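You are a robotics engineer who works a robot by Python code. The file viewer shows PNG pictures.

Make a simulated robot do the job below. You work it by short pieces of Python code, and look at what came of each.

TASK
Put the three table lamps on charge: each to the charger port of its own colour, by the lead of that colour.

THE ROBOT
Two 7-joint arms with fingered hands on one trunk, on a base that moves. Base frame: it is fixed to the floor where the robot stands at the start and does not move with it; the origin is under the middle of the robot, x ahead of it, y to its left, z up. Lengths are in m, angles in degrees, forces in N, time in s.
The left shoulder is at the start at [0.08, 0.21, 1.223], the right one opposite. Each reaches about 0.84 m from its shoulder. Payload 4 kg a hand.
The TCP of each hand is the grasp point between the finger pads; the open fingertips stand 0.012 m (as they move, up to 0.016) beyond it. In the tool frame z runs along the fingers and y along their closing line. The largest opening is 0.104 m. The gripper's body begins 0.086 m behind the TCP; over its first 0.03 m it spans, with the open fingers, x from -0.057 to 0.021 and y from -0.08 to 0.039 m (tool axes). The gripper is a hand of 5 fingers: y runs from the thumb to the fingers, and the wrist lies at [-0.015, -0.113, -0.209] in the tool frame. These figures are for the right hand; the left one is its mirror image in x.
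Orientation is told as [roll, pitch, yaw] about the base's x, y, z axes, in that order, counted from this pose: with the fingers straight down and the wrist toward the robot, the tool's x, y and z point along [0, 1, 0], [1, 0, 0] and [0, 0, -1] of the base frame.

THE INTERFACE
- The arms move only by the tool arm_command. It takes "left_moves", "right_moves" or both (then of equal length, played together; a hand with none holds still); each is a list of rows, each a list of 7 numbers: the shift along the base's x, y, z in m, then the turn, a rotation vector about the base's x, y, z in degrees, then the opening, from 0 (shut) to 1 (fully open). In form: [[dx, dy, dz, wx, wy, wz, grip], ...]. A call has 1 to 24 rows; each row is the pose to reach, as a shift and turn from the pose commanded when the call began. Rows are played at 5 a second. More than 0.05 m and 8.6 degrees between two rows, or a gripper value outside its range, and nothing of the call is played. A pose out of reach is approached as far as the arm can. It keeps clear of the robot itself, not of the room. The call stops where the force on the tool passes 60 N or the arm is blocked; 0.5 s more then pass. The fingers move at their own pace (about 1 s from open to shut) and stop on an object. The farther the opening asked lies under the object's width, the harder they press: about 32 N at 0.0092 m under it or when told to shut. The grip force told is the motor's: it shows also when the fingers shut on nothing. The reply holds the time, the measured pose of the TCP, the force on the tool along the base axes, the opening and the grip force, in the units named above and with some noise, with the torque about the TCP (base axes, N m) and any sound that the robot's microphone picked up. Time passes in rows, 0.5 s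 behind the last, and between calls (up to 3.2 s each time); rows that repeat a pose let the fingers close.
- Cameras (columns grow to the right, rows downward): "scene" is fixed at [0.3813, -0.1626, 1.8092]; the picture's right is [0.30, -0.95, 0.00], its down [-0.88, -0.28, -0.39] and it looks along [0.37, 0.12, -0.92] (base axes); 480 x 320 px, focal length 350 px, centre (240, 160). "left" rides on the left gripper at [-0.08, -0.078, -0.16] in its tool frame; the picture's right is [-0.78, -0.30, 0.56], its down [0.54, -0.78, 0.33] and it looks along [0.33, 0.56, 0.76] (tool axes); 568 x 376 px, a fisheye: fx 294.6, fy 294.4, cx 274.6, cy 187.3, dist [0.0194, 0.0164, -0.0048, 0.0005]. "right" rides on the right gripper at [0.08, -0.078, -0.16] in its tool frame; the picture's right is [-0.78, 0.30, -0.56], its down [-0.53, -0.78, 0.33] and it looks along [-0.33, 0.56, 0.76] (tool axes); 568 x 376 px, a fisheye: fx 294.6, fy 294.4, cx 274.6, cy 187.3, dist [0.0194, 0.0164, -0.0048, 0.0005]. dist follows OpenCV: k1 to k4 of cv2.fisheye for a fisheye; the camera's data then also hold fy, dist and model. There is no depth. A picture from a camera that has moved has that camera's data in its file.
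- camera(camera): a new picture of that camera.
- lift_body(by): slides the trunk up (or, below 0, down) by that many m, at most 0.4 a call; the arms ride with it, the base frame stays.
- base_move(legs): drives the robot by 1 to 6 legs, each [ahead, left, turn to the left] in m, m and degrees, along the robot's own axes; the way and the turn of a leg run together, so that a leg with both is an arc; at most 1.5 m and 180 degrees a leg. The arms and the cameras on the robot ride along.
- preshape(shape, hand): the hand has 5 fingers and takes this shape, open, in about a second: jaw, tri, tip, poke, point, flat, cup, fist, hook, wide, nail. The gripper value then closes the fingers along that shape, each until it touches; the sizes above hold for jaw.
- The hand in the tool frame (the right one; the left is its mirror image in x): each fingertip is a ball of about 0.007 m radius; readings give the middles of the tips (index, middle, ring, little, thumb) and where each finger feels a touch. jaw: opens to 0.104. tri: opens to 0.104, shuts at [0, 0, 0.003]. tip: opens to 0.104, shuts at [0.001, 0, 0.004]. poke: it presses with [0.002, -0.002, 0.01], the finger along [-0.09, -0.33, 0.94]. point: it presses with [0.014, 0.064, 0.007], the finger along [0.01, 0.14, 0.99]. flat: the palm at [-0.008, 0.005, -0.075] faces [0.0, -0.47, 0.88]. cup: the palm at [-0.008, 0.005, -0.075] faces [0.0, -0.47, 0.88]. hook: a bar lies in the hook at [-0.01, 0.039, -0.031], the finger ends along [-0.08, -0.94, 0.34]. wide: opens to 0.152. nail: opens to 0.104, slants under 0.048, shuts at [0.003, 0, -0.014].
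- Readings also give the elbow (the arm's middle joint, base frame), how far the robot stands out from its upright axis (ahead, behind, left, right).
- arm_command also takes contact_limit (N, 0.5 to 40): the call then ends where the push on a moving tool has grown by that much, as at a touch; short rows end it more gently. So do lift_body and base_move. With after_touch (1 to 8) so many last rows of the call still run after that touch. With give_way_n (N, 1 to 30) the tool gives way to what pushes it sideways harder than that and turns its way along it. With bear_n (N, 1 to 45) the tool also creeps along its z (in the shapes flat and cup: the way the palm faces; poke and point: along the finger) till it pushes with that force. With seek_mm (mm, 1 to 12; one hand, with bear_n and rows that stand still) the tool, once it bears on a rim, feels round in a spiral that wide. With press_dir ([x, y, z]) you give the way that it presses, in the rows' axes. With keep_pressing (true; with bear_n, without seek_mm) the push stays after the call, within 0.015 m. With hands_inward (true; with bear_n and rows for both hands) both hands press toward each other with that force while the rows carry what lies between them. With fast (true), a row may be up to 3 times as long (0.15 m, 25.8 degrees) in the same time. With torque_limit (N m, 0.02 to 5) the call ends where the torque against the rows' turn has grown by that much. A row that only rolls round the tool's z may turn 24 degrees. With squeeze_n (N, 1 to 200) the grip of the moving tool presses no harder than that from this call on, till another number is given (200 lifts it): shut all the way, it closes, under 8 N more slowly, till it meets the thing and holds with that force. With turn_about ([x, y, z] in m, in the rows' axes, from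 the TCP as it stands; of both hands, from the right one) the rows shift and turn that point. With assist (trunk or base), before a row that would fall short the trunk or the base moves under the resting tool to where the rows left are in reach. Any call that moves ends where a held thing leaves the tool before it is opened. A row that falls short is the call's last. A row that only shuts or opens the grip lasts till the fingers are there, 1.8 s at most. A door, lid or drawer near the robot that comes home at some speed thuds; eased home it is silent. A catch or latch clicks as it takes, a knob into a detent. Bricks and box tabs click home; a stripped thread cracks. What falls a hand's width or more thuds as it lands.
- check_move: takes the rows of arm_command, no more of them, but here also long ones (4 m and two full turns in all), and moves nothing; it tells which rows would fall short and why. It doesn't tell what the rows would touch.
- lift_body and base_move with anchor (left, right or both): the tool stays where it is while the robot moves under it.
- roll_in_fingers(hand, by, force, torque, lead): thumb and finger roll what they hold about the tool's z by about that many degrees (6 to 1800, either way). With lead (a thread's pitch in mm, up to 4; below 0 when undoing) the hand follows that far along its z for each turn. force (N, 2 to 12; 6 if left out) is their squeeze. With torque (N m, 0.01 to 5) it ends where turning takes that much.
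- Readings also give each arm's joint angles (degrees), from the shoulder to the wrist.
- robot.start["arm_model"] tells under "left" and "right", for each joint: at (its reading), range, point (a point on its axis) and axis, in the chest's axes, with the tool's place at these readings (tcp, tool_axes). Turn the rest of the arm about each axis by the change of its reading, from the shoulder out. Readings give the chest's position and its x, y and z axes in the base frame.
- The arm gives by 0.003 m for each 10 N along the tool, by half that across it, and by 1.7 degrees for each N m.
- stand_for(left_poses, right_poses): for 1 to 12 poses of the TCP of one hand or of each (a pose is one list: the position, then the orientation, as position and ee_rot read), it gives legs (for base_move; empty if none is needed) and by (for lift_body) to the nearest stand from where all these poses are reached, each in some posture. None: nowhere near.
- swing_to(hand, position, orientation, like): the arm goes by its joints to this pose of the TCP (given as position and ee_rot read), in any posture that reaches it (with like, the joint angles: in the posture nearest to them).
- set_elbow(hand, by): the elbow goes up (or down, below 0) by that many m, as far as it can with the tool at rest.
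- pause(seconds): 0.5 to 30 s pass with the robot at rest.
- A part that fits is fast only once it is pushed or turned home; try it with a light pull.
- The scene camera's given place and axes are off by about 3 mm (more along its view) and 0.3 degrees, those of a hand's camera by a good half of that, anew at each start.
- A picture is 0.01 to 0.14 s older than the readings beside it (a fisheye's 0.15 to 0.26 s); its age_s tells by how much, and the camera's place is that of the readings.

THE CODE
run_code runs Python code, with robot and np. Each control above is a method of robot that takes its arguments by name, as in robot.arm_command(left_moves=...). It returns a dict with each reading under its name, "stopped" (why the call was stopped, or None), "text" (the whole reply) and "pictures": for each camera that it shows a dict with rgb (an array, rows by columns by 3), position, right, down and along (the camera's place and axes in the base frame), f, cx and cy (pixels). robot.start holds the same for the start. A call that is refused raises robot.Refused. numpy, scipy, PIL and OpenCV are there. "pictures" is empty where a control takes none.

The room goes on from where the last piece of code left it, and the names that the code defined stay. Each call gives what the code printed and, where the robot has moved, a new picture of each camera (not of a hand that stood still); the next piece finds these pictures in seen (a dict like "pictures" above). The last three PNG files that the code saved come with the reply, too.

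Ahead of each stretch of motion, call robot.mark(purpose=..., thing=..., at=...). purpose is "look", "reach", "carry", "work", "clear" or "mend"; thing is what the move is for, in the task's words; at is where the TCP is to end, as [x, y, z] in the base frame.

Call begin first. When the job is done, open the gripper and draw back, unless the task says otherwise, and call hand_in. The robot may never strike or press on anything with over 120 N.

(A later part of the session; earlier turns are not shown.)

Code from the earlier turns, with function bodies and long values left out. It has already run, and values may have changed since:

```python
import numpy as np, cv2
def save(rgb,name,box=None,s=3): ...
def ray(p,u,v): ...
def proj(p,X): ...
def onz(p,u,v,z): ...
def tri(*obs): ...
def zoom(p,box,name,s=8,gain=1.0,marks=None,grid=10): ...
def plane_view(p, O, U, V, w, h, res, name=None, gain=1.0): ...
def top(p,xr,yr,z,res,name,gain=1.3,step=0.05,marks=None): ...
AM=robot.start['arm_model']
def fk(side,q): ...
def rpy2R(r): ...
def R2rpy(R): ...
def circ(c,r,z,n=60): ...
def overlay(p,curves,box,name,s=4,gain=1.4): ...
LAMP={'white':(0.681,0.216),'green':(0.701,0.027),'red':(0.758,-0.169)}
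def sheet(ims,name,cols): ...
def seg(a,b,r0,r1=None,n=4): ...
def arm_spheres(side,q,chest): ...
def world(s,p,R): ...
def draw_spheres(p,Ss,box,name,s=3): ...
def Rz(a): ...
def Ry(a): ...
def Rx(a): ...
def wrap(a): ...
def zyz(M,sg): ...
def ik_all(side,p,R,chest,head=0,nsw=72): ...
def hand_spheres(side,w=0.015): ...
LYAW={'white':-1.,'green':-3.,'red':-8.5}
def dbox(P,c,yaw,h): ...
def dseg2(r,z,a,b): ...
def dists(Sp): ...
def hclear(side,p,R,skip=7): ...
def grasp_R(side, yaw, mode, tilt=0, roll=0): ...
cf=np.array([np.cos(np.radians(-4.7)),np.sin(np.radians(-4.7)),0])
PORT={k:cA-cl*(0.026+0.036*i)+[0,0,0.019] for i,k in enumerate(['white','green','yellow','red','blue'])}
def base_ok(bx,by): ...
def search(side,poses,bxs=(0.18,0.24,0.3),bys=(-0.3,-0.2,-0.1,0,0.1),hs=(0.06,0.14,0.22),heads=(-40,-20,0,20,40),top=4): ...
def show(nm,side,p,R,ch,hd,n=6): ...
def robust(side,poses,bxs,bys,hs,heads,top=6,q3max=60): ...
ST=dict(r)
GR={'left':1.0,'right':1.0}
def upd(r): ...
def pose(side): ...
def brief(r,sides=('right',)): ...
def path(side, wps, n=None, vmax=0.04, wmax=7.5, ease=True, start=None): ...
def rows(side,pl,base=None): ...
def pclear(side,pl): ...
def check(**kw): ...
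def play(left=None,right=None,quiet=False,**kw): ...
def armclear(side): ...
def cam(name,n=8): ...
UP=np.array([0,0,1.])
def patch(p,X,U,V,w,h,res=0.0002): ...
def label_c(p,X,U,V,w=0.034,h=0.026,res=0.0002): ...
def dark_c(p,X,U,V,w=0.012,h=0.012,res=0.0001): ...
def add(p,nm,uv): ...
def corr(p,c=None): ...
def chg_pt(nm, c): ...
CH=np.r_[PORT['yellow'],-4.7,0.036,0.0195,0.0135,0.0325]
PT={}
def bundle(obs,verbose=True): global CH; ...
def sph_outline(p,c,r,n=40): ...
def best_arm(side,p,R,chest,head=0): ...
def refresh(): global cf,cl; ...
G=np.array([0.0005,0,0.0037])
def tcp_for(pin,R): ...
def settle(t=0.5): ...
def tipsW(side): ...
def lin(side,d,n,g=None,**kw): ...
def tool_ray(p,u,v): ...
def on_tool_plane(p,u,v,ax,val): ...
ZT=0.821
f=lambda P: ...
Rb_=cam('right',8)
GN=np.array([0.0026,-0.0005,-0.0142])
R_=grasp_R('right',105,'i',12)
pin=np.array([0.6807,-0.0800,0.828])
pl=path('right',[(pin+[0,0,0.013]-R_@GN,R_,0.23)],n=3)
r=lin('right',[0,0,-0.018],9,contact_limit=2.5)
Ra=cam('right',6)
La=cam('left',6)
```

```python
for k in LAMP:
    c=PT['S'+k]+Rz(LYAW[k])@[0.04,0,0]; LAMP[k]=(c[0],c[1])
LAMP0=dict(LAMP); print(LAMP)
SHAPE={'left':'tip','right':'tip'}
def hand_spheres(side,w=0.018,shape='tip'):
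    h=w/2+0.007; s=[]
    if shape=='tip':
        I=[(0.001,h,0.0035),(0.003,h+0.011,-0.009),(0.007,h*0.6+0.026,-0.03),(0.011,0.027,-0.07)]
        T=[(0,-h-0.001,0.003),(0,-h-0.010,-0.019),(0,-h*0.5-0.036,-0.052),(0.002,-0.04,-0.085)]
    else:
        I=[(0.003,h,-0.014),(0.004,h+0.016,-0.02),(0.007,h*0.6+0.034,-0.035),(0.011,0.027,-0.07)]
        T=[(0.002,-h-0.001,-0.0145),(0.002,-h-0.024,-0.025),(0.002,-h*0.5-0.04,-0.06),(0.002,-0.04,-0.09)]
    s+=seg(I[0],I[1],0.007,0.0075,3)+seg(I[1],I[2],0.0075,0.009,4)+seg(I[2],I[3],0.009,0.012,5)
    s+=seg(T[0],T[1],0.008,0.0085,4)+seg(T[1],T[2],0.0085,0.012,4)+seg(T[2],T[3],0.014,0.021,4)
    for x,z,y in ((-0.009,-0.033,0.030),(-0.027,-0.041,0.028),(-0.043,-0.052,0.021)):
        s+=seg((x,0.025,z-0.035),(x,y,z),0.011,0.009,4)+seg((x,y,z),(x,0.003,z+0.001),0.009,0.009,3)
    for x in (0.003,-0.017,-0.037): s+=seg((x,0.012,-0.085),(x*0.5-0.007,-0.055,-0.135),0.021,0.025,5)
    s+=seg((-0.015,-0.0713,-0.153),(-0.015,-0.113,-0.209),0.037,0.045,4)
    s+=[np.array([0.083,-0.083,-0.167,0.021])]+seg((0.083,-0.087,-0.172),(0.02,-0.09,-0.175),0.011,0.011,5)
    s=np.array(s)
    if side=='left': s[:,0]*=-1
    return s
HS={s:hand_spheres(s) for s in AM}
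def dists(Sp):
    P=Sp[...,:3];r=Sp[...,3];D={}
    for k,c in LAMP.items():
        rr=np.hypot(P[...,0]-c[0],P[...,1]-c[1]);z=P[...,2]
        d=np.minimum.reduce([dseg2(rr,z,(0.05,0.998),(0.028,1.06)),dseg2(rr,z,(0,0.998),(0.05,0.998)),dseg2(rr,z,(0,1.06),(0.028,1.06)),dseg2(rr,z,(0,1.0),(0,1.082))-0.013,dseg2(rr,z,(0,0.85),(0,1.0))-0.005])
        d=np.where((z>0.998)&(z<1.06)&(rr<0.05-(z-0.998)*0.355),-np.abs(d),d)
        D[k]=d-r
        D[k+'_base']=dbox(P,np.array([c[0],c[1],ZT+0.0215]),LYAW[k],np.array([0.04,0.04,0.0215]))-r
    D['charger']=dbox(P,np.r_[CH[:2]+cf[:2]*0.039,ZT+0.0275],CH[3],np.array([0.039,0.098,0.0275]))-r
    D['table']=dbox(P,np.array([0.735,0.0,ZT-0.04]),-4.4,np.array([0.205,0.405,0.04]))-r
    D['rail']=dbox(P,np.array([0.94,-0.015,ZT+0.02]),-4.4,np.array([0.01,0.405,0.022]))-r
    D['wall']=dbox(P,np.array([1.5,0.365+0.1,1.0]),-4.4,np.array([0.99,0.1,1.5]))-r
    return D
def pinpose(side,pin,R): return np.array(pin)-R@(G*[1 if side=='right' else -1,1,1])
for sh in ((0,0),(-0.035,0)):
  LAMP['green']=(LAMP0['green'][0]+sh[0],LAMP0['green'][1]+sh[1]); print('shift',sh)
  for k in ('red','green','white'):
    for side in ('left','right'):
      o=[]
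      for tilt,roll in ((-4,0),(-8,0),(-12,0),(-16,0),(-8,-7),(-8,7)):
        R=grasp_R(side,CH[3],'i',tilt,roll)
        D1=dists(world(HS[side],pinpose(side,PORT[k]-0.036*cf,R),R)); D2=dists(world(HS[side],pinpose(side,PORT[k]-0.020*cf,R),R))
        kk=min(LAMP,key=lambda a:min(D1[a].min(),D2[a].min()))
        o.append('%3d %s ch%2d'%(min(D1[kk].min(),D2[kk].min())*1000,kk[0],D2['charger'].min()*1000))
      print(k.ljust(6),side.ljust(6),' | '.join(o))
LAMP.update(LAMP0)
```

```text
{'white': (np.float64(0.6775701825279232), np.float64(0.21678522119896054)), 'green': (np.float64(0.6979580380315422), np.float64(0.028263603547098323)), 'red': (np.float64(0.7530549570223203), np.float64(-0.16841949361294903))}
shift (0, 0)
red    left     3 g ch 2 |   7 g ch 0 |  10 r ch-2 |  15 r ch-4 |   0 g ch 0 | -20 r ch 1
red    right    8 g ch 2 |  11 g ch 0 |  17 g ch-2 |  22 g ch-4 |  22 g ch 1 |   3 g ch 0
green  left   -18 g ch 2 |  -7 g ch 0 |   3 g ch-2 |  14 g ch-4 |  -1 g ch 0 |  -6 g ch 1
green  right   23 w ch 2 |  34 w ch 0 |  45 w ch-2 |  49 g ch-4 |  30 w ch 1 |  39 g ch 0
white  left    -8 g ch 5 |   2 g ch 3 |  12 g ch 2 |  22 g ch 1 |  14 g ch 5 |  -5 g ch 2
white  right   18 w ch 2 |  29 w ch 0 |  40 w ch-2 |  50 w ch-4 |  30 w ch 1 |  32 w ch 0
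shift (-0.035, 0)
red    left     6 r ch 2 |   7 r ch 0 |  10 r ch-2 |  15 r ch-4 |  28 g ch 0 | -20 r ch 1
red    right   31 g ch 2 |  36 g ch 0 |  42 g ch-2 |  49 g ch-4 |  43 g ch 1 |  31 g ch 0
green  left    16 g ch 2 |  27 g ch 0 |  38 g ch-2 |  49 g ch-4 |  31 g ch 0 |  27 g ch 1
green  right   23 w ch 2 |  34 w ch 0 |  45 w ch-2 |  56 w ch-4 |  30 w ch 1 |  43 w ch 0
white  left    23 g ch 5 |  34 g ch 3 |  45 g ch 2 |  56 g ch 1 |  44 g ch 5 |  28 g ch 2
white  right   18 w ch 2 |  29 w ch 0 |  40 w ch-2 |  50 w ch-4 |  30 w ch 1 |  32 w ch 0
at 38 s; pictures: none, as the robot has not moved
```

```python
def stand_scan(side,poses,bxs,bys,hs,heads,top=5,q3=(-50,50)):
    res=[]
    for bx in bxs:
      for by in bys:
        if not base_ok(bx,by): continue
        for h in hs:
          for hd in heads:
            ch=np.array([bx+0.002,by,1.223+h]); sc=[]
            for p,R in poses:
                r=best_arm(side,p,R,ch,hd)
                if r is None: sc=None;break
                Q,E,c,lim=r; m=(Q[:,2]>q3[0])&(Q[:,2]<q3[1])&(Q[:,5]<0)&(Q[:,3]>20)&(lim>4)&(Q[:,1]>0)
                if m.sum()<8: sc=None;break
                sc.append((c[m].min(),c[m].max(),Q[m][np.abs(Q[m][:,2]).argmin()]))
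            if sc: res.append((min(s[0] for s in sc),bx,by,h,hd,[(int(s[0]*1000),int(s[1]*1000),s[2].round().astype(int).tolist()) for s in sc]))
    res.sort(key=lambda a:-a[0])
    for r in res[:top]: print('  c %.0f base %.2f %.2f h %.2f hd %d'%(r[0]*1000,*r[1:5]),r[5])
def portpose(side,k,d,tilt,roll):
    R=grasp_R(side,CH[3],'i',tilt,roll); return pinpose(side,PORT[k]-d*cf,R),R
for sh in ((-0.038,0),(-0.033,0.018),(-0.033,-0.018)):
  LAMP['green']=(LAMP0['green'][0]+sh[0],LAMP0['green'][1]+sh[1]); print('shift',sh)
  PP={'red':portpose('left','red',0.025,-6,-5),'green':portpose('left','green',0.025,-6,0),'white':portpose('left','white',0.025,-6,0)}
  for ks in (['red'],['green'],['white'],['red','green'],['green','white'],['red','green','white']):
    print(ks); stand_scan('left',[PP[k] for k in ks],(0.18,0.22,0.26,0.30,0.33),(-0.3,-0.24,-0.18,-0.12,-0.06,0.0,0.06,0.12),(0.16,0.21),(0,-15,-30,-45),top=2)
LAMP.update(LAMP0)
```

```text
shift (-0.038, 0)
['red']
  c 32 base 0.18 -0.24 h 0.21 hd -30 [(31, 31, [33, 33, 1, 33, -35, -70, 92])]
  c 31 base 0.22 -0.24 h 0.21 hd -30 [(30, 31, [33, 23, 3, 47, -35, -73, 89])]
['green']
  c 31 base 0.18 -0.30 h 0.21 hd -45 [(31, 54, [70, 38, -1, 23, -44, -54, 82])]
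  c 14 base 0.18 -0.30 h 0.16 hd -45 [(13, 47, [71, 33, -1, 40, -38, -64, 73])]
['white']
  c 14 base 0.33 0.12 h 0.21 hd -15 [(14, 34, [-25, 35, -2, 27, -24, -90, 131])]
  c 4 base 0.33 0.12 h 0.21 hd -30 [(3, 23, [-9, 21, -2, 48, -25, -96, 128])]
['red', 'green']
  c 21 base 0.18 -0.30 h 0.21 hd -45 [(21, 31, [65, 30, -3, 37, -34, -63, 79]), (31, 54, [70, 38, -1, 23, -44, -54, 82])]
  c 13 base 0.18 -0.30 h 0.16 hd -45 [(13, 31, [62, 27, 3, 51, -34, -71, 72]), (13, 47, [71, 33, -1, 40, -38, -64, 73])]
['green', 'white']
  c -2 base 0.18 -0.30 h 0.16 hd -45 [(13, 47, [71, 33, -1, 40, -38, -64, 73]), (-1, 35, [75, 38, -2, 32, -38, -59, 71])]
  c -2 base 0.18 -0.24 h 0.21 hd -45 [(12, 45, [64, 32, -2, 33, -41, -61, 85]), (-2, 31, [68, 36, -2, 26, -42, -57, 84])]
['red', 'green', 'white']
  c -2 base 0.18 -0.30 h 0.16 hd -45 [(13, 31, [62, 27, 3, 51, -34, -71, 72]), (13, 47, [71, 33, -1, 40, -38, -64, 73]), (-1, 35, [75, 38, -2, 32, -38, -59, 71])]
  c -2 base 0.18 -0.24 h 0.21 hd -45 [(25, 31, [55, 26, 3, 43, -36, -68, 84]), (12, 45, [64, 32, -2, 33, -41, -61, 85]), (-2, 31, [68, 36, -2, 26, -42, -57, 84])]
shift (-0.033, 0.018)
['red']
  c 32 base 0.26 -0.18 h 0.21 hd 0 [(31, 31, [-13, 40, 2, 21, -34, -74, 108])]
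  c 32 base 0.18 -0.24 h 0.16 hd -15 [(31, 31, [14, 40, -2, 31, -32, -78, 94])]
['green']
  c 42 base 0.18 -0.30 h 0.21 hd -45 [(42, 58, [70, 38, -1, 23, -44, -54, 82])]
  c 27 base 0.18 -0.30 h 0.16 hd -45 [(26, 53, [71, 33, -1, 40, -38, -64, 73])]
['white']
  c 10 base 0.18 -0.30 h 0.16 hd -45 [(10, 43, [75, 38, -2, 32, -38, -59, 71])]
  c 10 base 0.18 -0.24 h 0.21 hd -45 [(9, 38, [68, 36, -2, 26, -42, -57, 84])]
['red', 'green']
  c 25 base 0.18 -0.24 h 0.21 hd -45 [(25, 31, [55, 26, 3, 43, -36, -68, 84]), (26, 56, [64, 32, -2, 33, -41, -61, 85])]
  c 25 base 0.22 -0.24 h 0.21 hd -45 [(24, 31, [54, 18, 4, 54, -36, -70, 81]), (24, 55, [66, 22, -2, 46, -40, -63, 81])]
['green', 'white']
  c 10 base 0.18 -0.30 h 0.16 hd -45 [(26, 53, [71, 33, -1, 40, -38, -64, 73]), (10, 43, [75, 38, -2, 32, -38, -59, 71])]
  c 10 base 0.18 -0.24 h 0.21 hd -45 [(26, 56, [64, 32, -2, 33, -41, -61, 85]), (9, 38, [68, 36, -2, 26, -42, -57, 84])]
['red', 'green', 'white']
  c 10 base 0.18 -0.30 h 0.16 hd -45 [(13, 31, [62, 27, 3, 51, -34, -71, 72]), (26, 53, [71, 33, -1, 40, -38, -64, 73]), (10, 43, [75, 38, -2, 32, -38, -59, 71])]
  c 10 base 0.18 -0.24 h 0.21 hd -45 [(25, 31, [55, 26, 3, 43, -36, -68, 84]), (26, 56, [64, 32, -2, 33, -41, -61, 85]), (9, 38, [68, 36, -2, 26, -42, -57, 84])]
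shift (-0.033, -0.018)
['red']
  c 28 base 0.18 -0.30 h 0.21 hd -30 [(27, 31, [43, 35, -3, 30, -34, -65, 87])]
  c 25 base 0.18 -0.24 h 0.21 hd -45 [(25, 31, [55, 26, 3, 43, -36, -68, 84])]
['green']
  c 15 base 0.18 -0.30 h 0.21 hd -45 [(15, 39, [70, 38, -1, 23, -44, -54, 82])]
  c -1 base 0.18 -0.30 h 0.16 hd -45 [(0, 36, [71, 33, -1, 40, -38, -64, 73])]
['white']
  c 25 base 0.33 0.12 h 0.21 hd -15 [(24, 36, [-25, 35, -2, 27, -24, -90, 131])]
  c 14 base 0.26 0.12 h 0.21 hd -30 [(14, 39, [-4, 34, -1, 29, -28, -88, 125])]
['red', 'green']
  c 15 base 0.18 -0.30 h 0.21 hd -45 [(21, 31, [65, 30, -3, 37, -34, -63, 79]), (15, 39, [70, 38, -1, 23, -44, -54, 82])]
  c -1 base 0.18 -0.30 h 0.16 hd -45 [(13, 31, [62, 27, 3, 51, -34, -71, 72]), (0, 36, [71, 33, -1, 40, -38, -64, 73])]
['green', 'white']
  c -1 base 0.33 0.12 h 0.21 hd -30 [(0, 25, [-13, 26, -4, 42, -22, -96, 132]), (3, 31, [-9, 21, -2, 48, -25, -96, 128])]
  c -4 base 0.30 0.12 h 0.16 hd -15 [(-3, 27, [-27, 43, -1, 25, -25, -96, 129]), (3, 28, [-23, 37, 0, 35, -27, -97, 124])]
['red', 'green', 'white']
  c -4 base 0.30 0.12 h 0.21 hd -30 [(0, 22, [-18, 40, 1, 21, -20, -88, 135]), (-4, 30, [-12, 31, 1, 34, -26, -93, 130]), (13, 32, [-9, 26, 3, 41, -29, -93, 125])]
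  c -6 base 0.33 0.12 h 0.21 hd -30 [(-5, 27, [-19, 34, -3, 31, -16, -92, 137]), (0, 25, [-13, 26, -4, 42, -22, -96, 132]), (3, 31, [-9, 21, -2, 48, -25, -96, 128])]
at 38 s; pictures: none, as the robot has not moved
```

```python
def hand_pose(side,F,org,back,mode,tilt,roll):
    # F: plug frame (a, left, up); org: middle of the body's front face
    R=F@grasp_R(side,0,mode,tilt,roll); return pinpose(side,org-F[:,0]*back,R),R
def hh(SA,SB):
    d=np.linalg.norm(SA[:,None,:3]-SB[None,:,:3],axis=2)-SA[:,None,3]-SB[None,:,3]; i,j=np.unravel_index(d.argmin(),d.shape); return d.min(),i,j
for nm,sa,ma,sb,rb in (('crowded','right','i','left',-90),('open','right','i','left',90),('type1','right','l','left',-90),('type2','right','l','left',90)):
    o=[]
    for lean in (0,15,25,35,45):
        pa,Ra_=hand_pose(sa,np.eye(3),np.zeros(3),0.005,ma,-lean,0); pb,Rb2=hand_pose(sb,np.eye(3),np.zeros(3),0.021,'i',-5,rb)
        d,i,j=hh(world(hand_spheres(sa,0.014),pa,Ra_),world(hand_spheres(sb,0.028),pb,Rb2)); o.append('%d: %.0f (%d,%d)'%(lean,d*1000,i,j))
    print(nm,(pb+Rb2@[0,-0.113,-0.209]).round(2),o)
print(len(HS['left']))
```

```text
crowded [-0.    0.21  0.11] ['0: -9 (20,20)', '15: 1 (20,20)', '25: 9 (17,17)', '35: 12 (14,14)', '45: 14 (12,13)']
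open [-0.   -0.21 -0.11] ['0: -14 (27,5)', '15: -10 (27,6)', '25: -4 (27,6)', '35: -0 (34,6)', '45: 5 (34,6)']
type1 [-0.    0.21  0.11] ['0: -11 (6,17)', '15: -3 (6,17)', '25: 3 (6,17)', '35: 9 (5,17)', '45: 13 (4,15)']
type2 [-0.   -0.21 -0.11] ['0: -10 (18,6)', '15: -1 (17,6)', '25: 4 (17,8)', '35: 9 (17,8)', '45: 14 (17,8)']
70
at 38 s; pictures: none, as the robot has not moved
```

```python
def pclear(side,pl,shape='tip',skip=()):
    o=[]
    for p,R,g in pl:
        Sp=world(hand_spheres(side,max(0.104*g,0.012),shape),p,R); D=dists(Sp); D={k:v for k,v in D.items() if k not in skip}; k=min(D,key=lambda k:D[k].min()); o.append('%d:%s'%(D[k].min()*1000,k[:7]))
    print(side,len(pl),' '.join(o))
Sg=cam('scene',8); Lg=cam('left',8); Rg=cam('right',8)
sheet([top(corr(p),(0.63,0.77),(-0.04,0.10),0.864,0.0003,None,1.3,0.02) for p in (Sg,Lg,Rg)],'a.png',3)
Rl=grasp_R('right',87,'i',35)
gc=np.array([*LAMP['green'],0.845]); gp=gc+Rz(-3)@[0,-0.024,0]
pre=pinpose('right',gp+[0,-0.035,0.04],Rl)
p0,Rc=pose('right')
pl=path('right',[(p0+[-0.003,0.003,0.025],Rc,0.3),(pre,Rl,0.6)],vmax=0.025,wmax=6)
pclear('right',pl,'nail'); pclear('right',[(pre,Rl,1.0),(pinpose('right',gp,Rl),Rl,1.0)]); check(right=pl)
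```

```text
right 7 14:red_bas 24:red_bas 30:red 30:red 31:red 33:red 36:red
right 2 26:green_b 4:green_b
every row is in reach
right fingertips at the last pose, as now bent (base frame): [[0.717, -0.04, 0.899], [0.693, -0.066, 0.921], [0.688, -0.084, 0.918], [0.686, -0.097, 0.916], [0.677, -0.038, 0.901]]
at 38 s; pictures: scene, a.png
```

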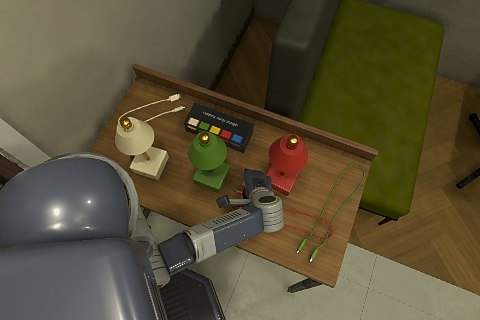

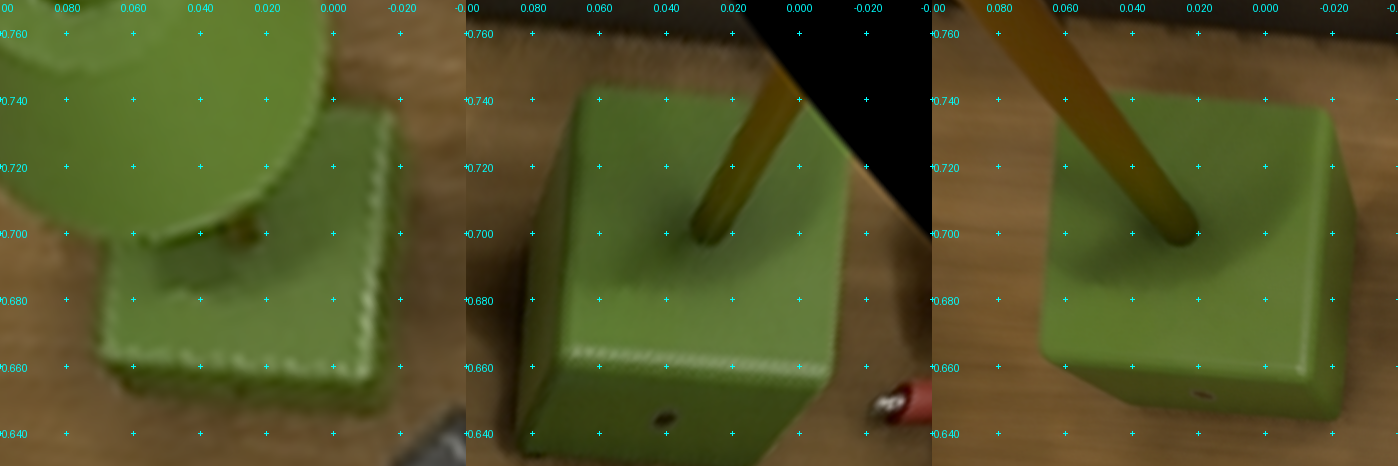

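```python
LYAW['green']=-4.5; LAMP['green']=(0.700,0.027); LAMP0['green']=LAMP['green']
Rl=grasp_R('right',85.5,'i',35)
gc=np.array([*LAMP['green'],0.846]); gp=gc+Rz(-4.5)@[0,-0.024,0]
pre=pinpose('right',gp+[0,-0.035,0.04],Rl); fin=pinpose('right',gp,Rl)
robot.mark(purpose='reach',thing='green lamp (make room at the charger)',at=list(fin))
p0,Rc=pose('right')
r=play(right=path('right',[(p0+[-0.003,0.003,0.025],Rc,0.3),(pre,Rl,0.7)],vmax=0.025,wmax=6))
r=upd(robot.preshape(shape='tip',hand='right')); GR['right']=1.0
r=play(right=path('right',[(fin,Rl,1.0)],vmax=0.015)); r=settle(); print(tipsW('right'))
Rg=cam('right',6); zoom(Rg,(100,60,400,376),'a.png',3,1.3,grid=20)
```

```text
stopped: None t 39.4
  right [0.699, -0.0324, 0.8875] [35.1, 0.1, -4.4] F [0.2, 0.3, -0.6] T [-0.02, 0.02, -0.02] w 0.0735 gf 0.0 
   q [83.4, -6.4, 1.7, 78.2, 52.6, -69.3, -47.2] E [0.368, 0.0491, 1.1271]
  # right joints allow a turn about the tool's z of: [210.0, -130.0]
stopped: None t 41.5
  right [0.6983, -0.0, 0.8499] [35.1, 0.0, -4.3] F [0.1, 0.2, 0.0] T [-0.03, -0.01, 0.0] w 0.103 gf 0.1 
   q [81.0, -8.1, -1.3, 71.8, 56.0, -60.5, -51.2] E [0.3595, 0.0533, 1.13]
  # right joints allow a turn about the tool's z of: [210.0, -100.0]
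[[ 0.757  -0.0042  0.8479]
 [ 0.6933 -0.0334  0.8838]
 [ 0.6869 -0.0507  0.8817]
 [ 0.6849 -0.0631  0.8791]
 [ 0.6393  0.0049  0.8487]]
at 42 s; pictures: scene, right, a.png
```

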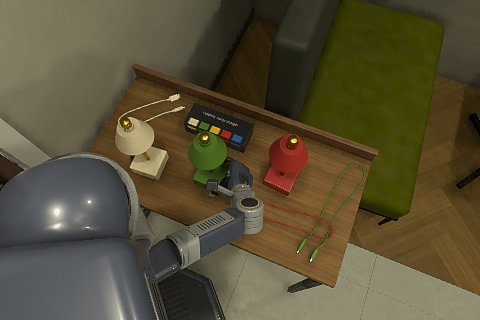

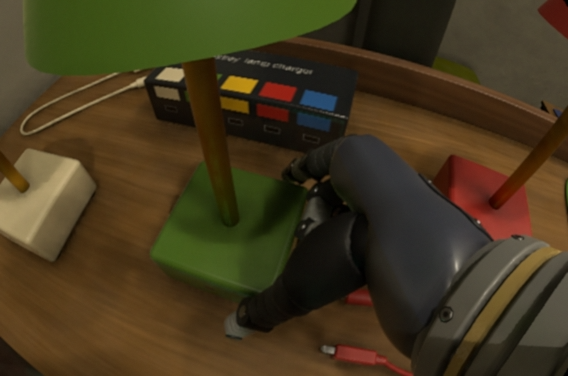

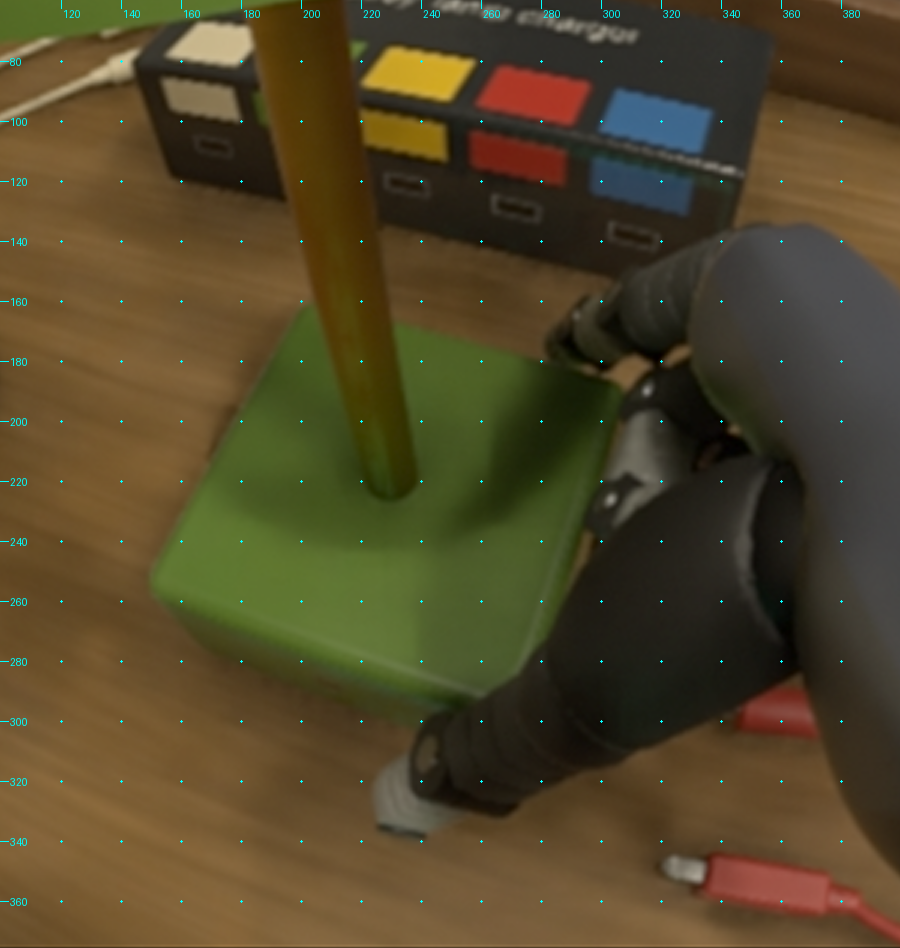

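```python
Rg=cam('right',16); Rg1=Rg
robot.mark(purpose='carry',thing='green lamp (make room at the charger)',at=[0.667,0.022,0.85])
r=upd(robot.arm_command(right_moves=[[0.0015,0.004,-0.001,0,0,0,0.88],[0.0015,0.004,-0.001,0,0,0,0.6],[0.0015,0.004,-0.001,0,0,0,0.6]],squeeze_n=14)); GR['right']=0.6; brief(r)
r=lin('right',[-0.008,0.0045,0],4,contact_limit=14); brief(r)
r=settle(); brief(r)
```

```text
stopped: None t 43.4
  right [0.699, 0.0019, 0.8504] [35.1, 0.1, -4.3] F [-0.9, -2.0, 1.9] T [0.03, 0.07, -0.02] w 0.0903 gf 14.2 
   q [80.7, -8.1, -1.6, 71.7, 56.0, -59.9, -50.8] E [0.3584, 0.0525, 1.1282]
  # left_mean force: [-0.06, -0.46, -0.19]
  # right_mean force: [-1.49, -2.18, 2.3]
  # right_touch: [[0.0023, 0.0408, -0.0163], -, -, -, [0.0004, -0.0447, -0.0166]]
  # right joints allow a turn about the tool's z of: [210.0, -100.0]
stopped: None t 44.5
  right [0.6943, 0.0044, 0.851] [35.0, 0.1, -4.5] F [5.1, -5.3, -0.2] T [0.09, 0.16, -0.06] w 0.0903 gf 13.9 
   q [80.7, -9.6, -1.2, 73.2, 55.9, -59.9, -51.0] E [0.3551, 0.0593, 1.1275]
  # right_touch: [[0.0008, 0.0447, -0.0163], -, -, -, [-0.0001, -0.0412, -0.0169]]
  # right joints allow a turn about the tool's z of: [210.0, -120.0]
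stopped: None t 45.0
  right [0.6942, 0.0043, 0.8511] [35.0, 0.0, -4.6] F [5.4, -6.6, 0.8] T [0.11, 0.09, -0.08] w 0.091 gf 13.9 
   q [80.7, -9.6, -1.2, 73.2, 56.1, -59.8, -51.0] E [0.3512, 0.0544, 1.1313]
  # left_mean force: [-0.15, 0.2, -0.17]
  # right_mean force: [5.4, -5.87, 0.29]
  # right_touch: [[0.0007, 0.0439, -0.0154], -, -, -, [-0.0005, -0.0411, -0.017]]
at 45 s; pictures: scene, right
```

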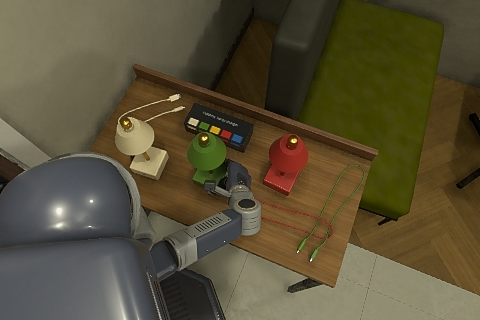

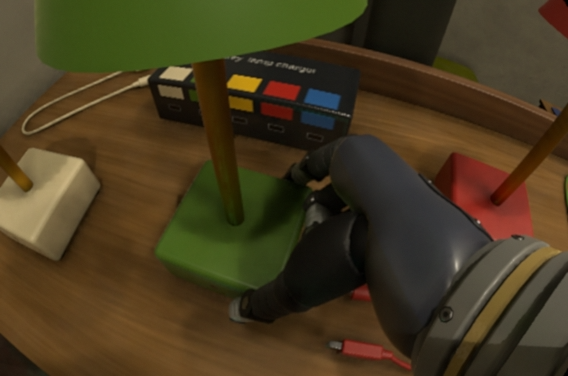

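```python
Ra=cam('right',6); La=cam('left',6)
r=lin('right',[-0.009,0.004,0],4,contact_limit=10); brief(r)
r=settle(); brief(r)
Rc_=cam('right',6); Lc=cam('left',6)
f=Rz(-4.5)[:,0];l=Rz(-4.5)[:,1]
for p in (Lg,La,Lc):
    uv,a=dark_c(corr(p),PT['Sgreen']+[-0.001,0,0],-l,-UP,0.02,0.014); print(uv)
sheet([top(corr(p),(0.63,0.77),(-0.04,0.10),0.864,0.0003,None,1.3,0.02) for p in (Lg,La,Lc,Rg1,Ra,Rc_)],'a.png',3)
```

```text
stopped: None t 46.2
  right [0.6868, 0.008, 0.8508] [34.9, -0.2, -4.8] F [8.6, -4.2, 3.6] T [0.0, 0.06, -0.11] w 0.0921 gf 13.8 
   q [80.9, -11.1, -0.6, 74.2, 56.6, -60.0, -52.1] E [0.3452, 0.0626, 1.1316]
  # right_touch: [[0.0021, 0.0454, -0.0151], -, -, -, [0.0006, -0.04, -0.0158]]
  # right joints allow a turn about the tool's z of: [200.0, -120.0]
stopped: None t 46.7
  right [0.6867, 0.0079, 0.8507] [34.9, -0.2, -4.8] F [8.8, -3.1, 3.5] T [0.0, 0.1, -0.11] w 0.0921 gf 13.9 
   q [80.9, -11.1, -0.6, 74.2, 56.6, -60.0, -52.1] E [0.3452, 0.0626, 1.1316]
  # left_mean force: [0.02, 0.08, 0.1]
  # right_mean force: [8.74, -3.45, 3.45]
  # right_touch: [[0.0022, 0.0451, -0.015], -, -, -, [-0.0006, -0.0393, -0.0164]]
[447.3248  53.4391]
[446.835   55.3074]
[447.5123  59.7888]
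at 47 s; pictures: scene, right, a.png
```

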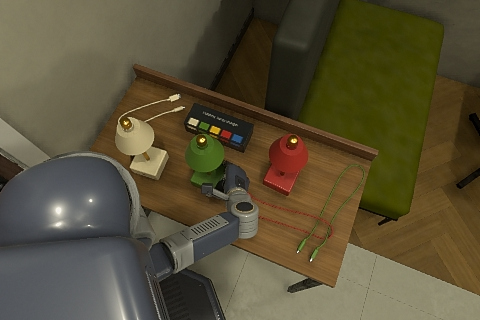

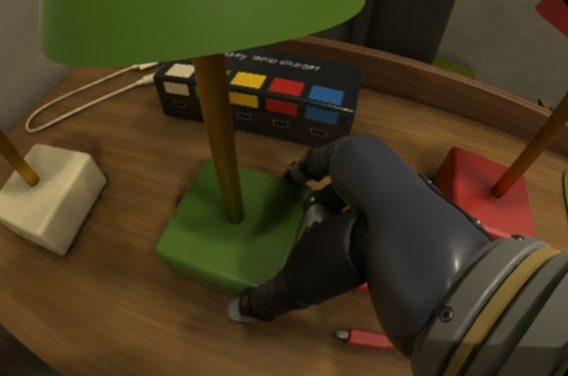

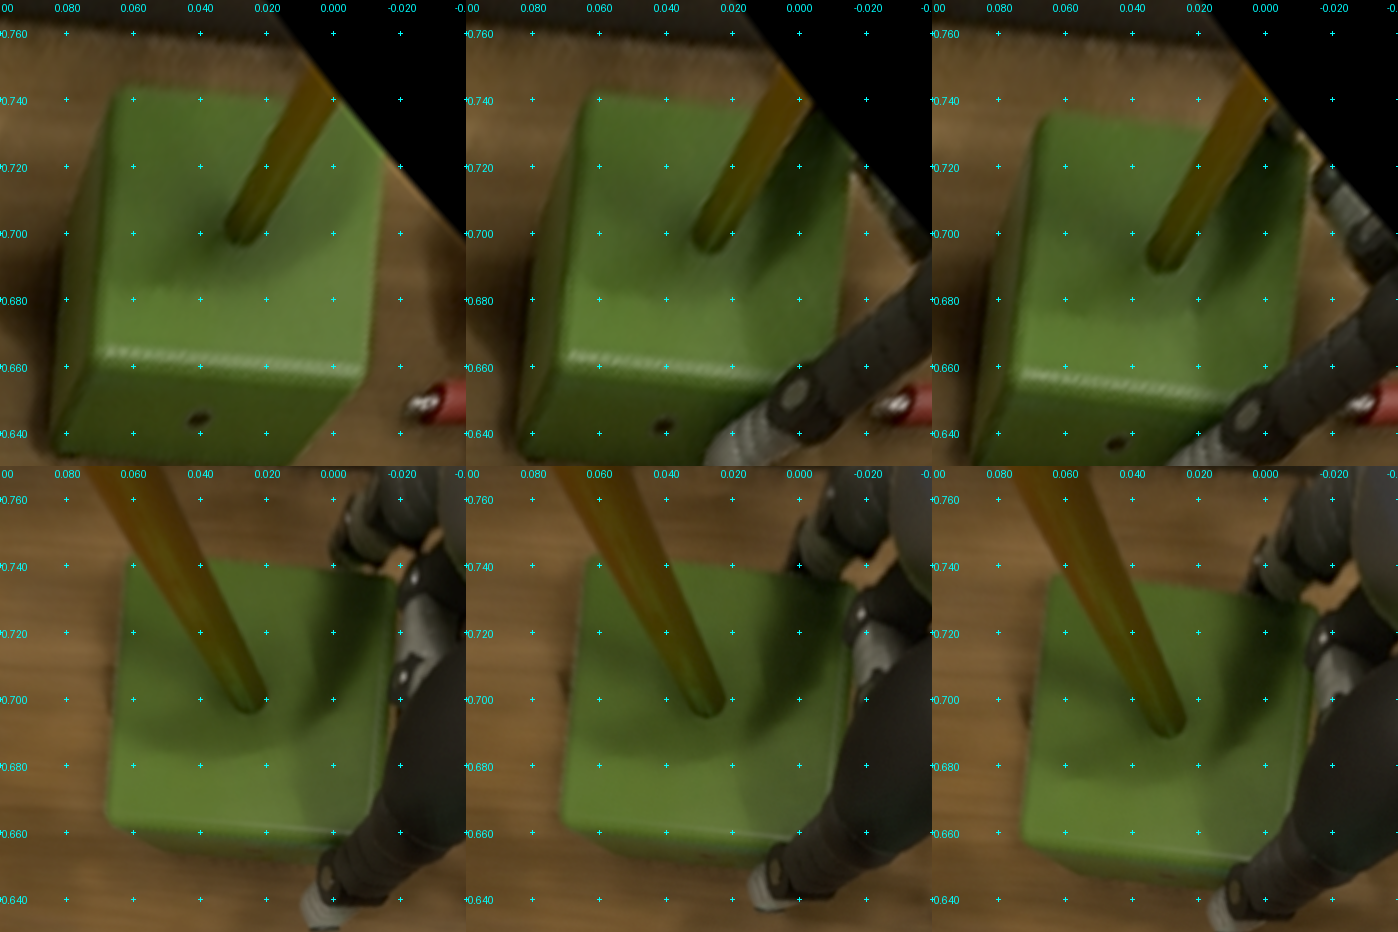

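```python
rws=[[-0.025*i/6,0.0155*i/6,0.001*min(i,2)/2,0,0,1.0*i/6,0.6] for i in range(1,7)]
r=upd(robot.arm_command(right_moves=rws)); brief(r)
r=upd(robot.arm_command(right_moves=[[0.002,-0.001,0,0,0,0,1.0]]*2)); GR['right']=1.0; brief(r)
Rc_=cam('right',8); Lc=cam('left',8); Sc=cam('scene',6)
sheet([top(corr(p),(0.60,0.74),(-0.02,0.12),0.864,0.0003,None,1.3,0.02) for p in (Lc,Rc_,Sc)],'a.png',3)
```

```text
stopped: None t 48.4
  right [0.6623, 0.0221, 0.8528] [35.2, -0.4, -4.2] F [8.0, -3.5, 4.4] T [0.0, -0.1, -0.19] w 0.0894 gf 14.1 
   q [83.0, -15.9, -0.8, 77.7, 56.8, -61.1, -54.8] E [0.3317, 0.0802, 1.138]
  # right_touch: [[0.0008, 0.0448, -0.013], -, -, -, [-0.0011, -0.0402, -0.0165]]
  # right joints allow a turn about the tool's z of: [200.0, -130.0]
stopped: None t 49.2
  right [0.6605, 0.0231, 0.8518] [35.1, -0.4, -3.9] F [3.6, -3.8, 5.1] T [-0.03, -0.16, -0.15] w 0.0985 gf 0.0 
   q [82.9, -15.6, -0.9, 77.4, 56.6, -61.3, -54.7] E [0.3297, 0.0788, 1.1364]
  # right_touch: [[0.001, 0.0459, -0.0138], [-0.0114, 0.0245, -0.0225], -, -, -]
  # right joints allow a turn about the tool's z of: [200.0, -130.0]
at 49 s; pictures: scene, right, a.png
```

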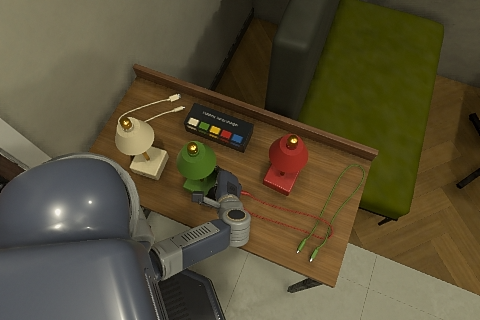

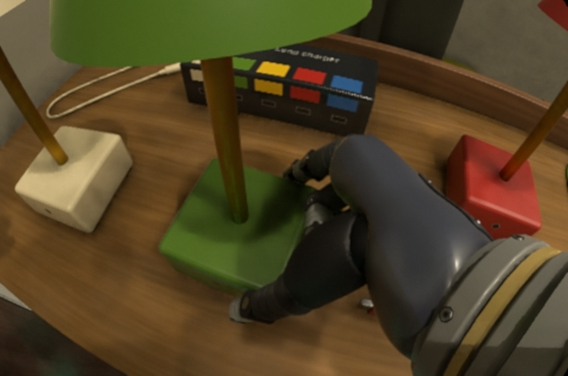

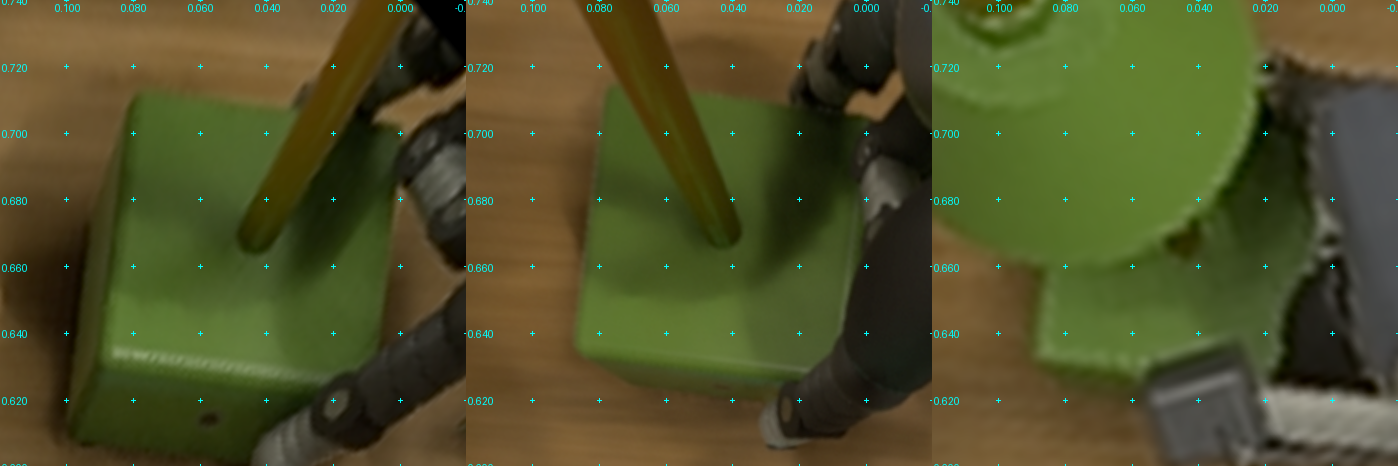

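```python
LAMP['green']=(0.669,0.0435); LYAW['green']=-7.0
RA=grasp_R('right',88,'i',-35)
pinA=np.array([0.6378,-0.0628,0.8315])
p0,Rc=pose('right')
hov=pinpose('right',pinA+[0,0,0.024],RA)
pl=path('right',[(p0+[0.005,-0.008,0.006],Rc,1.0),(p0+[0.003,-0.045,0.035],grasp_R('right',86,'i',28),1.0),([0.640,-0.062,0.888],grasp_R('right',88,'i',-5),0.45),(hov,RA,0.2)],vmax=0.025,wmax=7)
pclear('right',pl); pclear('right',[(pinpose('right',pinA,RA),RA,0.2)],skip=('table',)); check(right=pl)
```

```text
right 14 11:green_b 12:green_b 23:green_b 30:green_b 36:green_b 42:green 40:green 34:green 24:green 18:green 14:green 14:green 16:green 16:green
right 1 15:green_b
every row is in reach
right fingertips at the last pose, as now bent (base frame): [[0.695, -0.063, 0.854], [0.635, -0.032, 0.908], [0.634, -0.042, 0.924], [0.632, -0.049, 0.935], [0.584, -0.059, 0.853]]
at 49 s; pictures: scene
```

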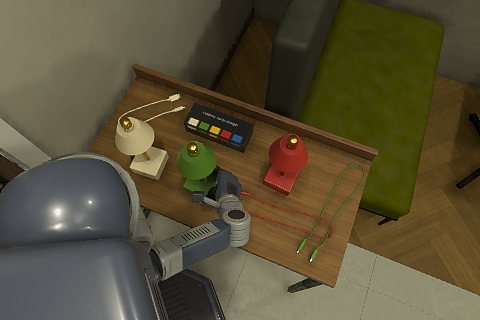

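```python
RA=grasp_R('right',88,'i',-32)
hov=pinpose('right',pinA+[0,0,0.024],RA)
robot.mark(purpose='reach',thing='red lead, charger plug',at=list(pinpose('right',pinA,RA)))
pl=path('right',[(p0+[0.005,-0.008,0.006],Rc,1.0),(p0+[0.003,-0.045,0.035],grasp_R('right',86,'i',28),1.0),([0.638,-0.066,0.888],grasp_R('right',88,'i',-5),0.45),(hov,RA,0.2)],vmax=0.025,wmax=7)
r=play(right=pl); r=settle(); print(tipsW('right')[[0,4]]); armclear('right')
Ra=cam('right',8); La=cam('left',8)
sheet([top(corr(Ra),(0.60,0.70),(-0.115,-0.03),z,0.00016,None,1.3,0.01,marks=tipsW('right')[[0,4]]) for z in (0.8395,0.8305)],'b.png',2)
```

```text
stopped: None t 53.2
  right [0.6369, -0.0572, 0.8566] [-31.9, 0.4, -2.0] F [-0.1, 0.5, 0.6] T [0.01, -0.02, -0.02] w 0.0211 gf 0.0 
   q [81.0, -31.8, -21.4, 89.1, -60.4, -21.3, 14.3] E [0.271, 0.1205, 1.1747]
  # right joints allow a turn about the tool's z of: [0.0, -200.0]
[[ 0.6538 -0.0611  0.8541]
 [ 0.6192 -0.0582  0.8545]]
right arm {'green': 62}
right hand {'green': 16, 'green_base': 30, 'table': 25}
at 54 s; pictures: scene, right, b.png
```

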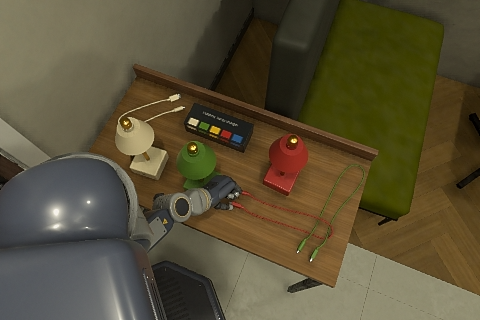

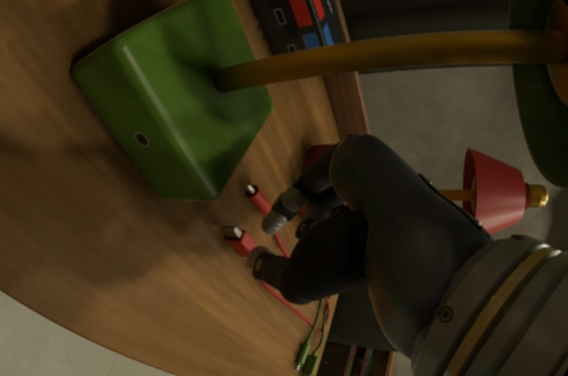

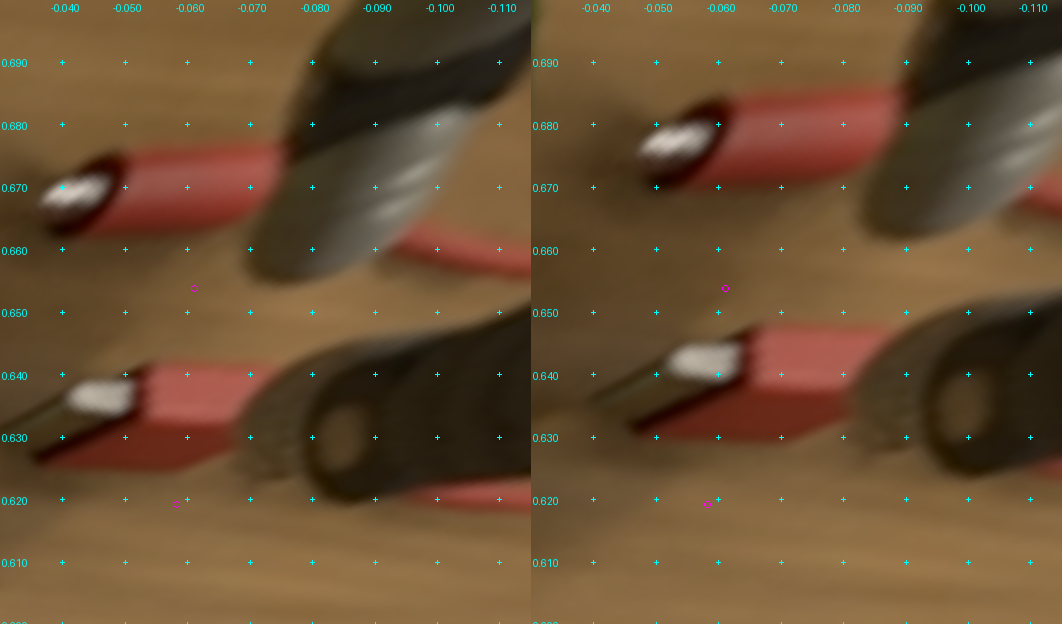

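```python
PW,PTH,PL=0.0185,0.0093,0.028
def boxc(F,org,a0,a1,w,t):
    c=lambda a,l,u: org+F@np.array([a,l,u])
    o=[[c(a,-w/2,-t/2),c(a,w/2,-t/2),c(a,w/2,t/2),c(a,-w/2,t/2),c(a,-w/2,-t/2)] for a in (a0,a1)]
    o+=[[c(a0,l,u),c(a1,l,u)] for l in (-w/2,w/2) for u in (-t/2,t/2)]
    return [np.array(x) for x in o]
def flat_curves(F,org): return boxc(F,org,-PL,0,PW,PTH)+boxc(F,org,0,0.009,0.012,0.0045)
def view(p,curves,X,half,s=None,gain=1.4):
    u,v=proj(corr(p),X)[0]; s=s or int(300/half)
    return overlay(corr(p),curves,(int(u)-half,int(v)-half,int(u)+half,int(v)+half),None,s,gain)
Fe=Rz(88)@Rx(90); org=np.array([0.6378,-0.0565,0.8300])
tp=tipsW('right')
sheet([view(p,flat_curves(Fe,org)+[sph_outline(p,tp[i],0.007) for i in (0,4)],org+[0,-0.005,0.008],h) for p,h in ((Ra,40),(La,30))]+[view(p,flat_curves(Fe,org),org+[0,-0.005,0.00],h) for p,h in ((Rb_,40),(Lg,30))],'a.png',2)
```

```text
at 54 s; pictures: a.png
```

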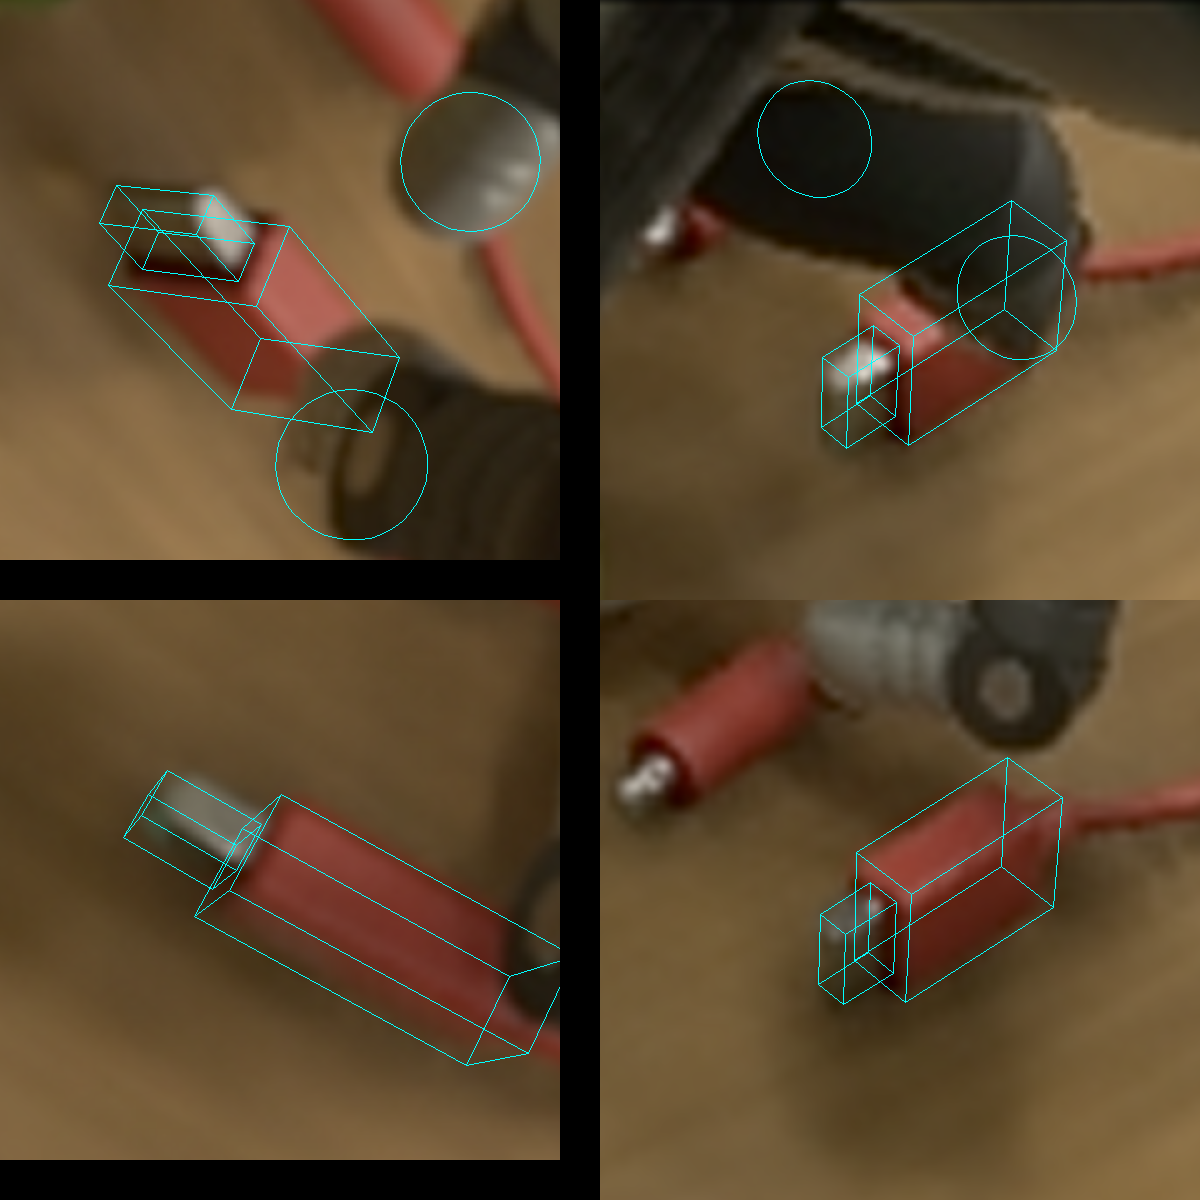

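```python
pinA=np.array([0.6382,-0.0632,0.8320])
fin=pinpose('right',pinA,RA)
r=play(right=path('right',[(fin,RA,0.2)],vmax=0.008),contact_limit=3)
print(tipsW('right')[[0,4]])
if not r['stopped']:
    r=upd(robot.arm_command(right_moves=[[0,0,0,0,0,0,0.0]]*2,squeeze_n=7)); GR['right']=0.0; brief(r); print(r['right_fingertips'])
Ra=cam('right',8); La=cam('left',8)
sheet([view(Ra,[],org+[0,-0.005,0.004],45),view(La,[],org+[0,-0.005,0.004],35)],'a.png',2)
```

```text
stopped: None t 55.6
  right [0.6377, -0.0636, 0.8352] [-32.0, 0.3, -2.2] F [-0.4, 0.6, 0.4] T [0.03, -0.03, -0.02] w 0.0194 gf 0.2 
   q [85.7, -30.4, -21.8, 84.0, -65.7, -16.8, 18.0] E [0.2841, 0.1264, 1.1717]
  # right joints allow a turn about the tool's z of: [0.0, 0.0]
[[ 0.6545 -0.0674  0.8323]
 [ 0.6199 -0.0644  0.8325]]
stopped: None t 57.1
  right [0.6377, -0.0636, 0.8351] [-32.0, 0.3, -2.2] F [1.0, -0.9, 0.1] T [0.03, -0.02, 0.01] w 0.007 gf 6.8 
   q [85.7, -30.4, -21.8, 83.9, -65.7, -16.8, 18.0] E [0.2841, 0.1264, 1.1717]
  # left_mean force: [0.28, -0.02, 0.06]
  # right_mean force: [0.06, 0.17, -0.09]
  # right_touch: [[0.0015, 0.0065, 0.0048], -, -, -, [-0.0001, -0.0032, 0.0027]]
  # right joints allow a turn about the tool's z of: [0.0, 0.0]
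[[0.0009, 0.0103, 0.0048], [-0.0077, -0.0031, -0.0529], [-0.024, -0.0074, -0.0607], [-0.036, -0.0082, -0.0661], [0.0001, -0.0106, 0.0033]]
at 57 s; pictures: scene, right, a.png
```

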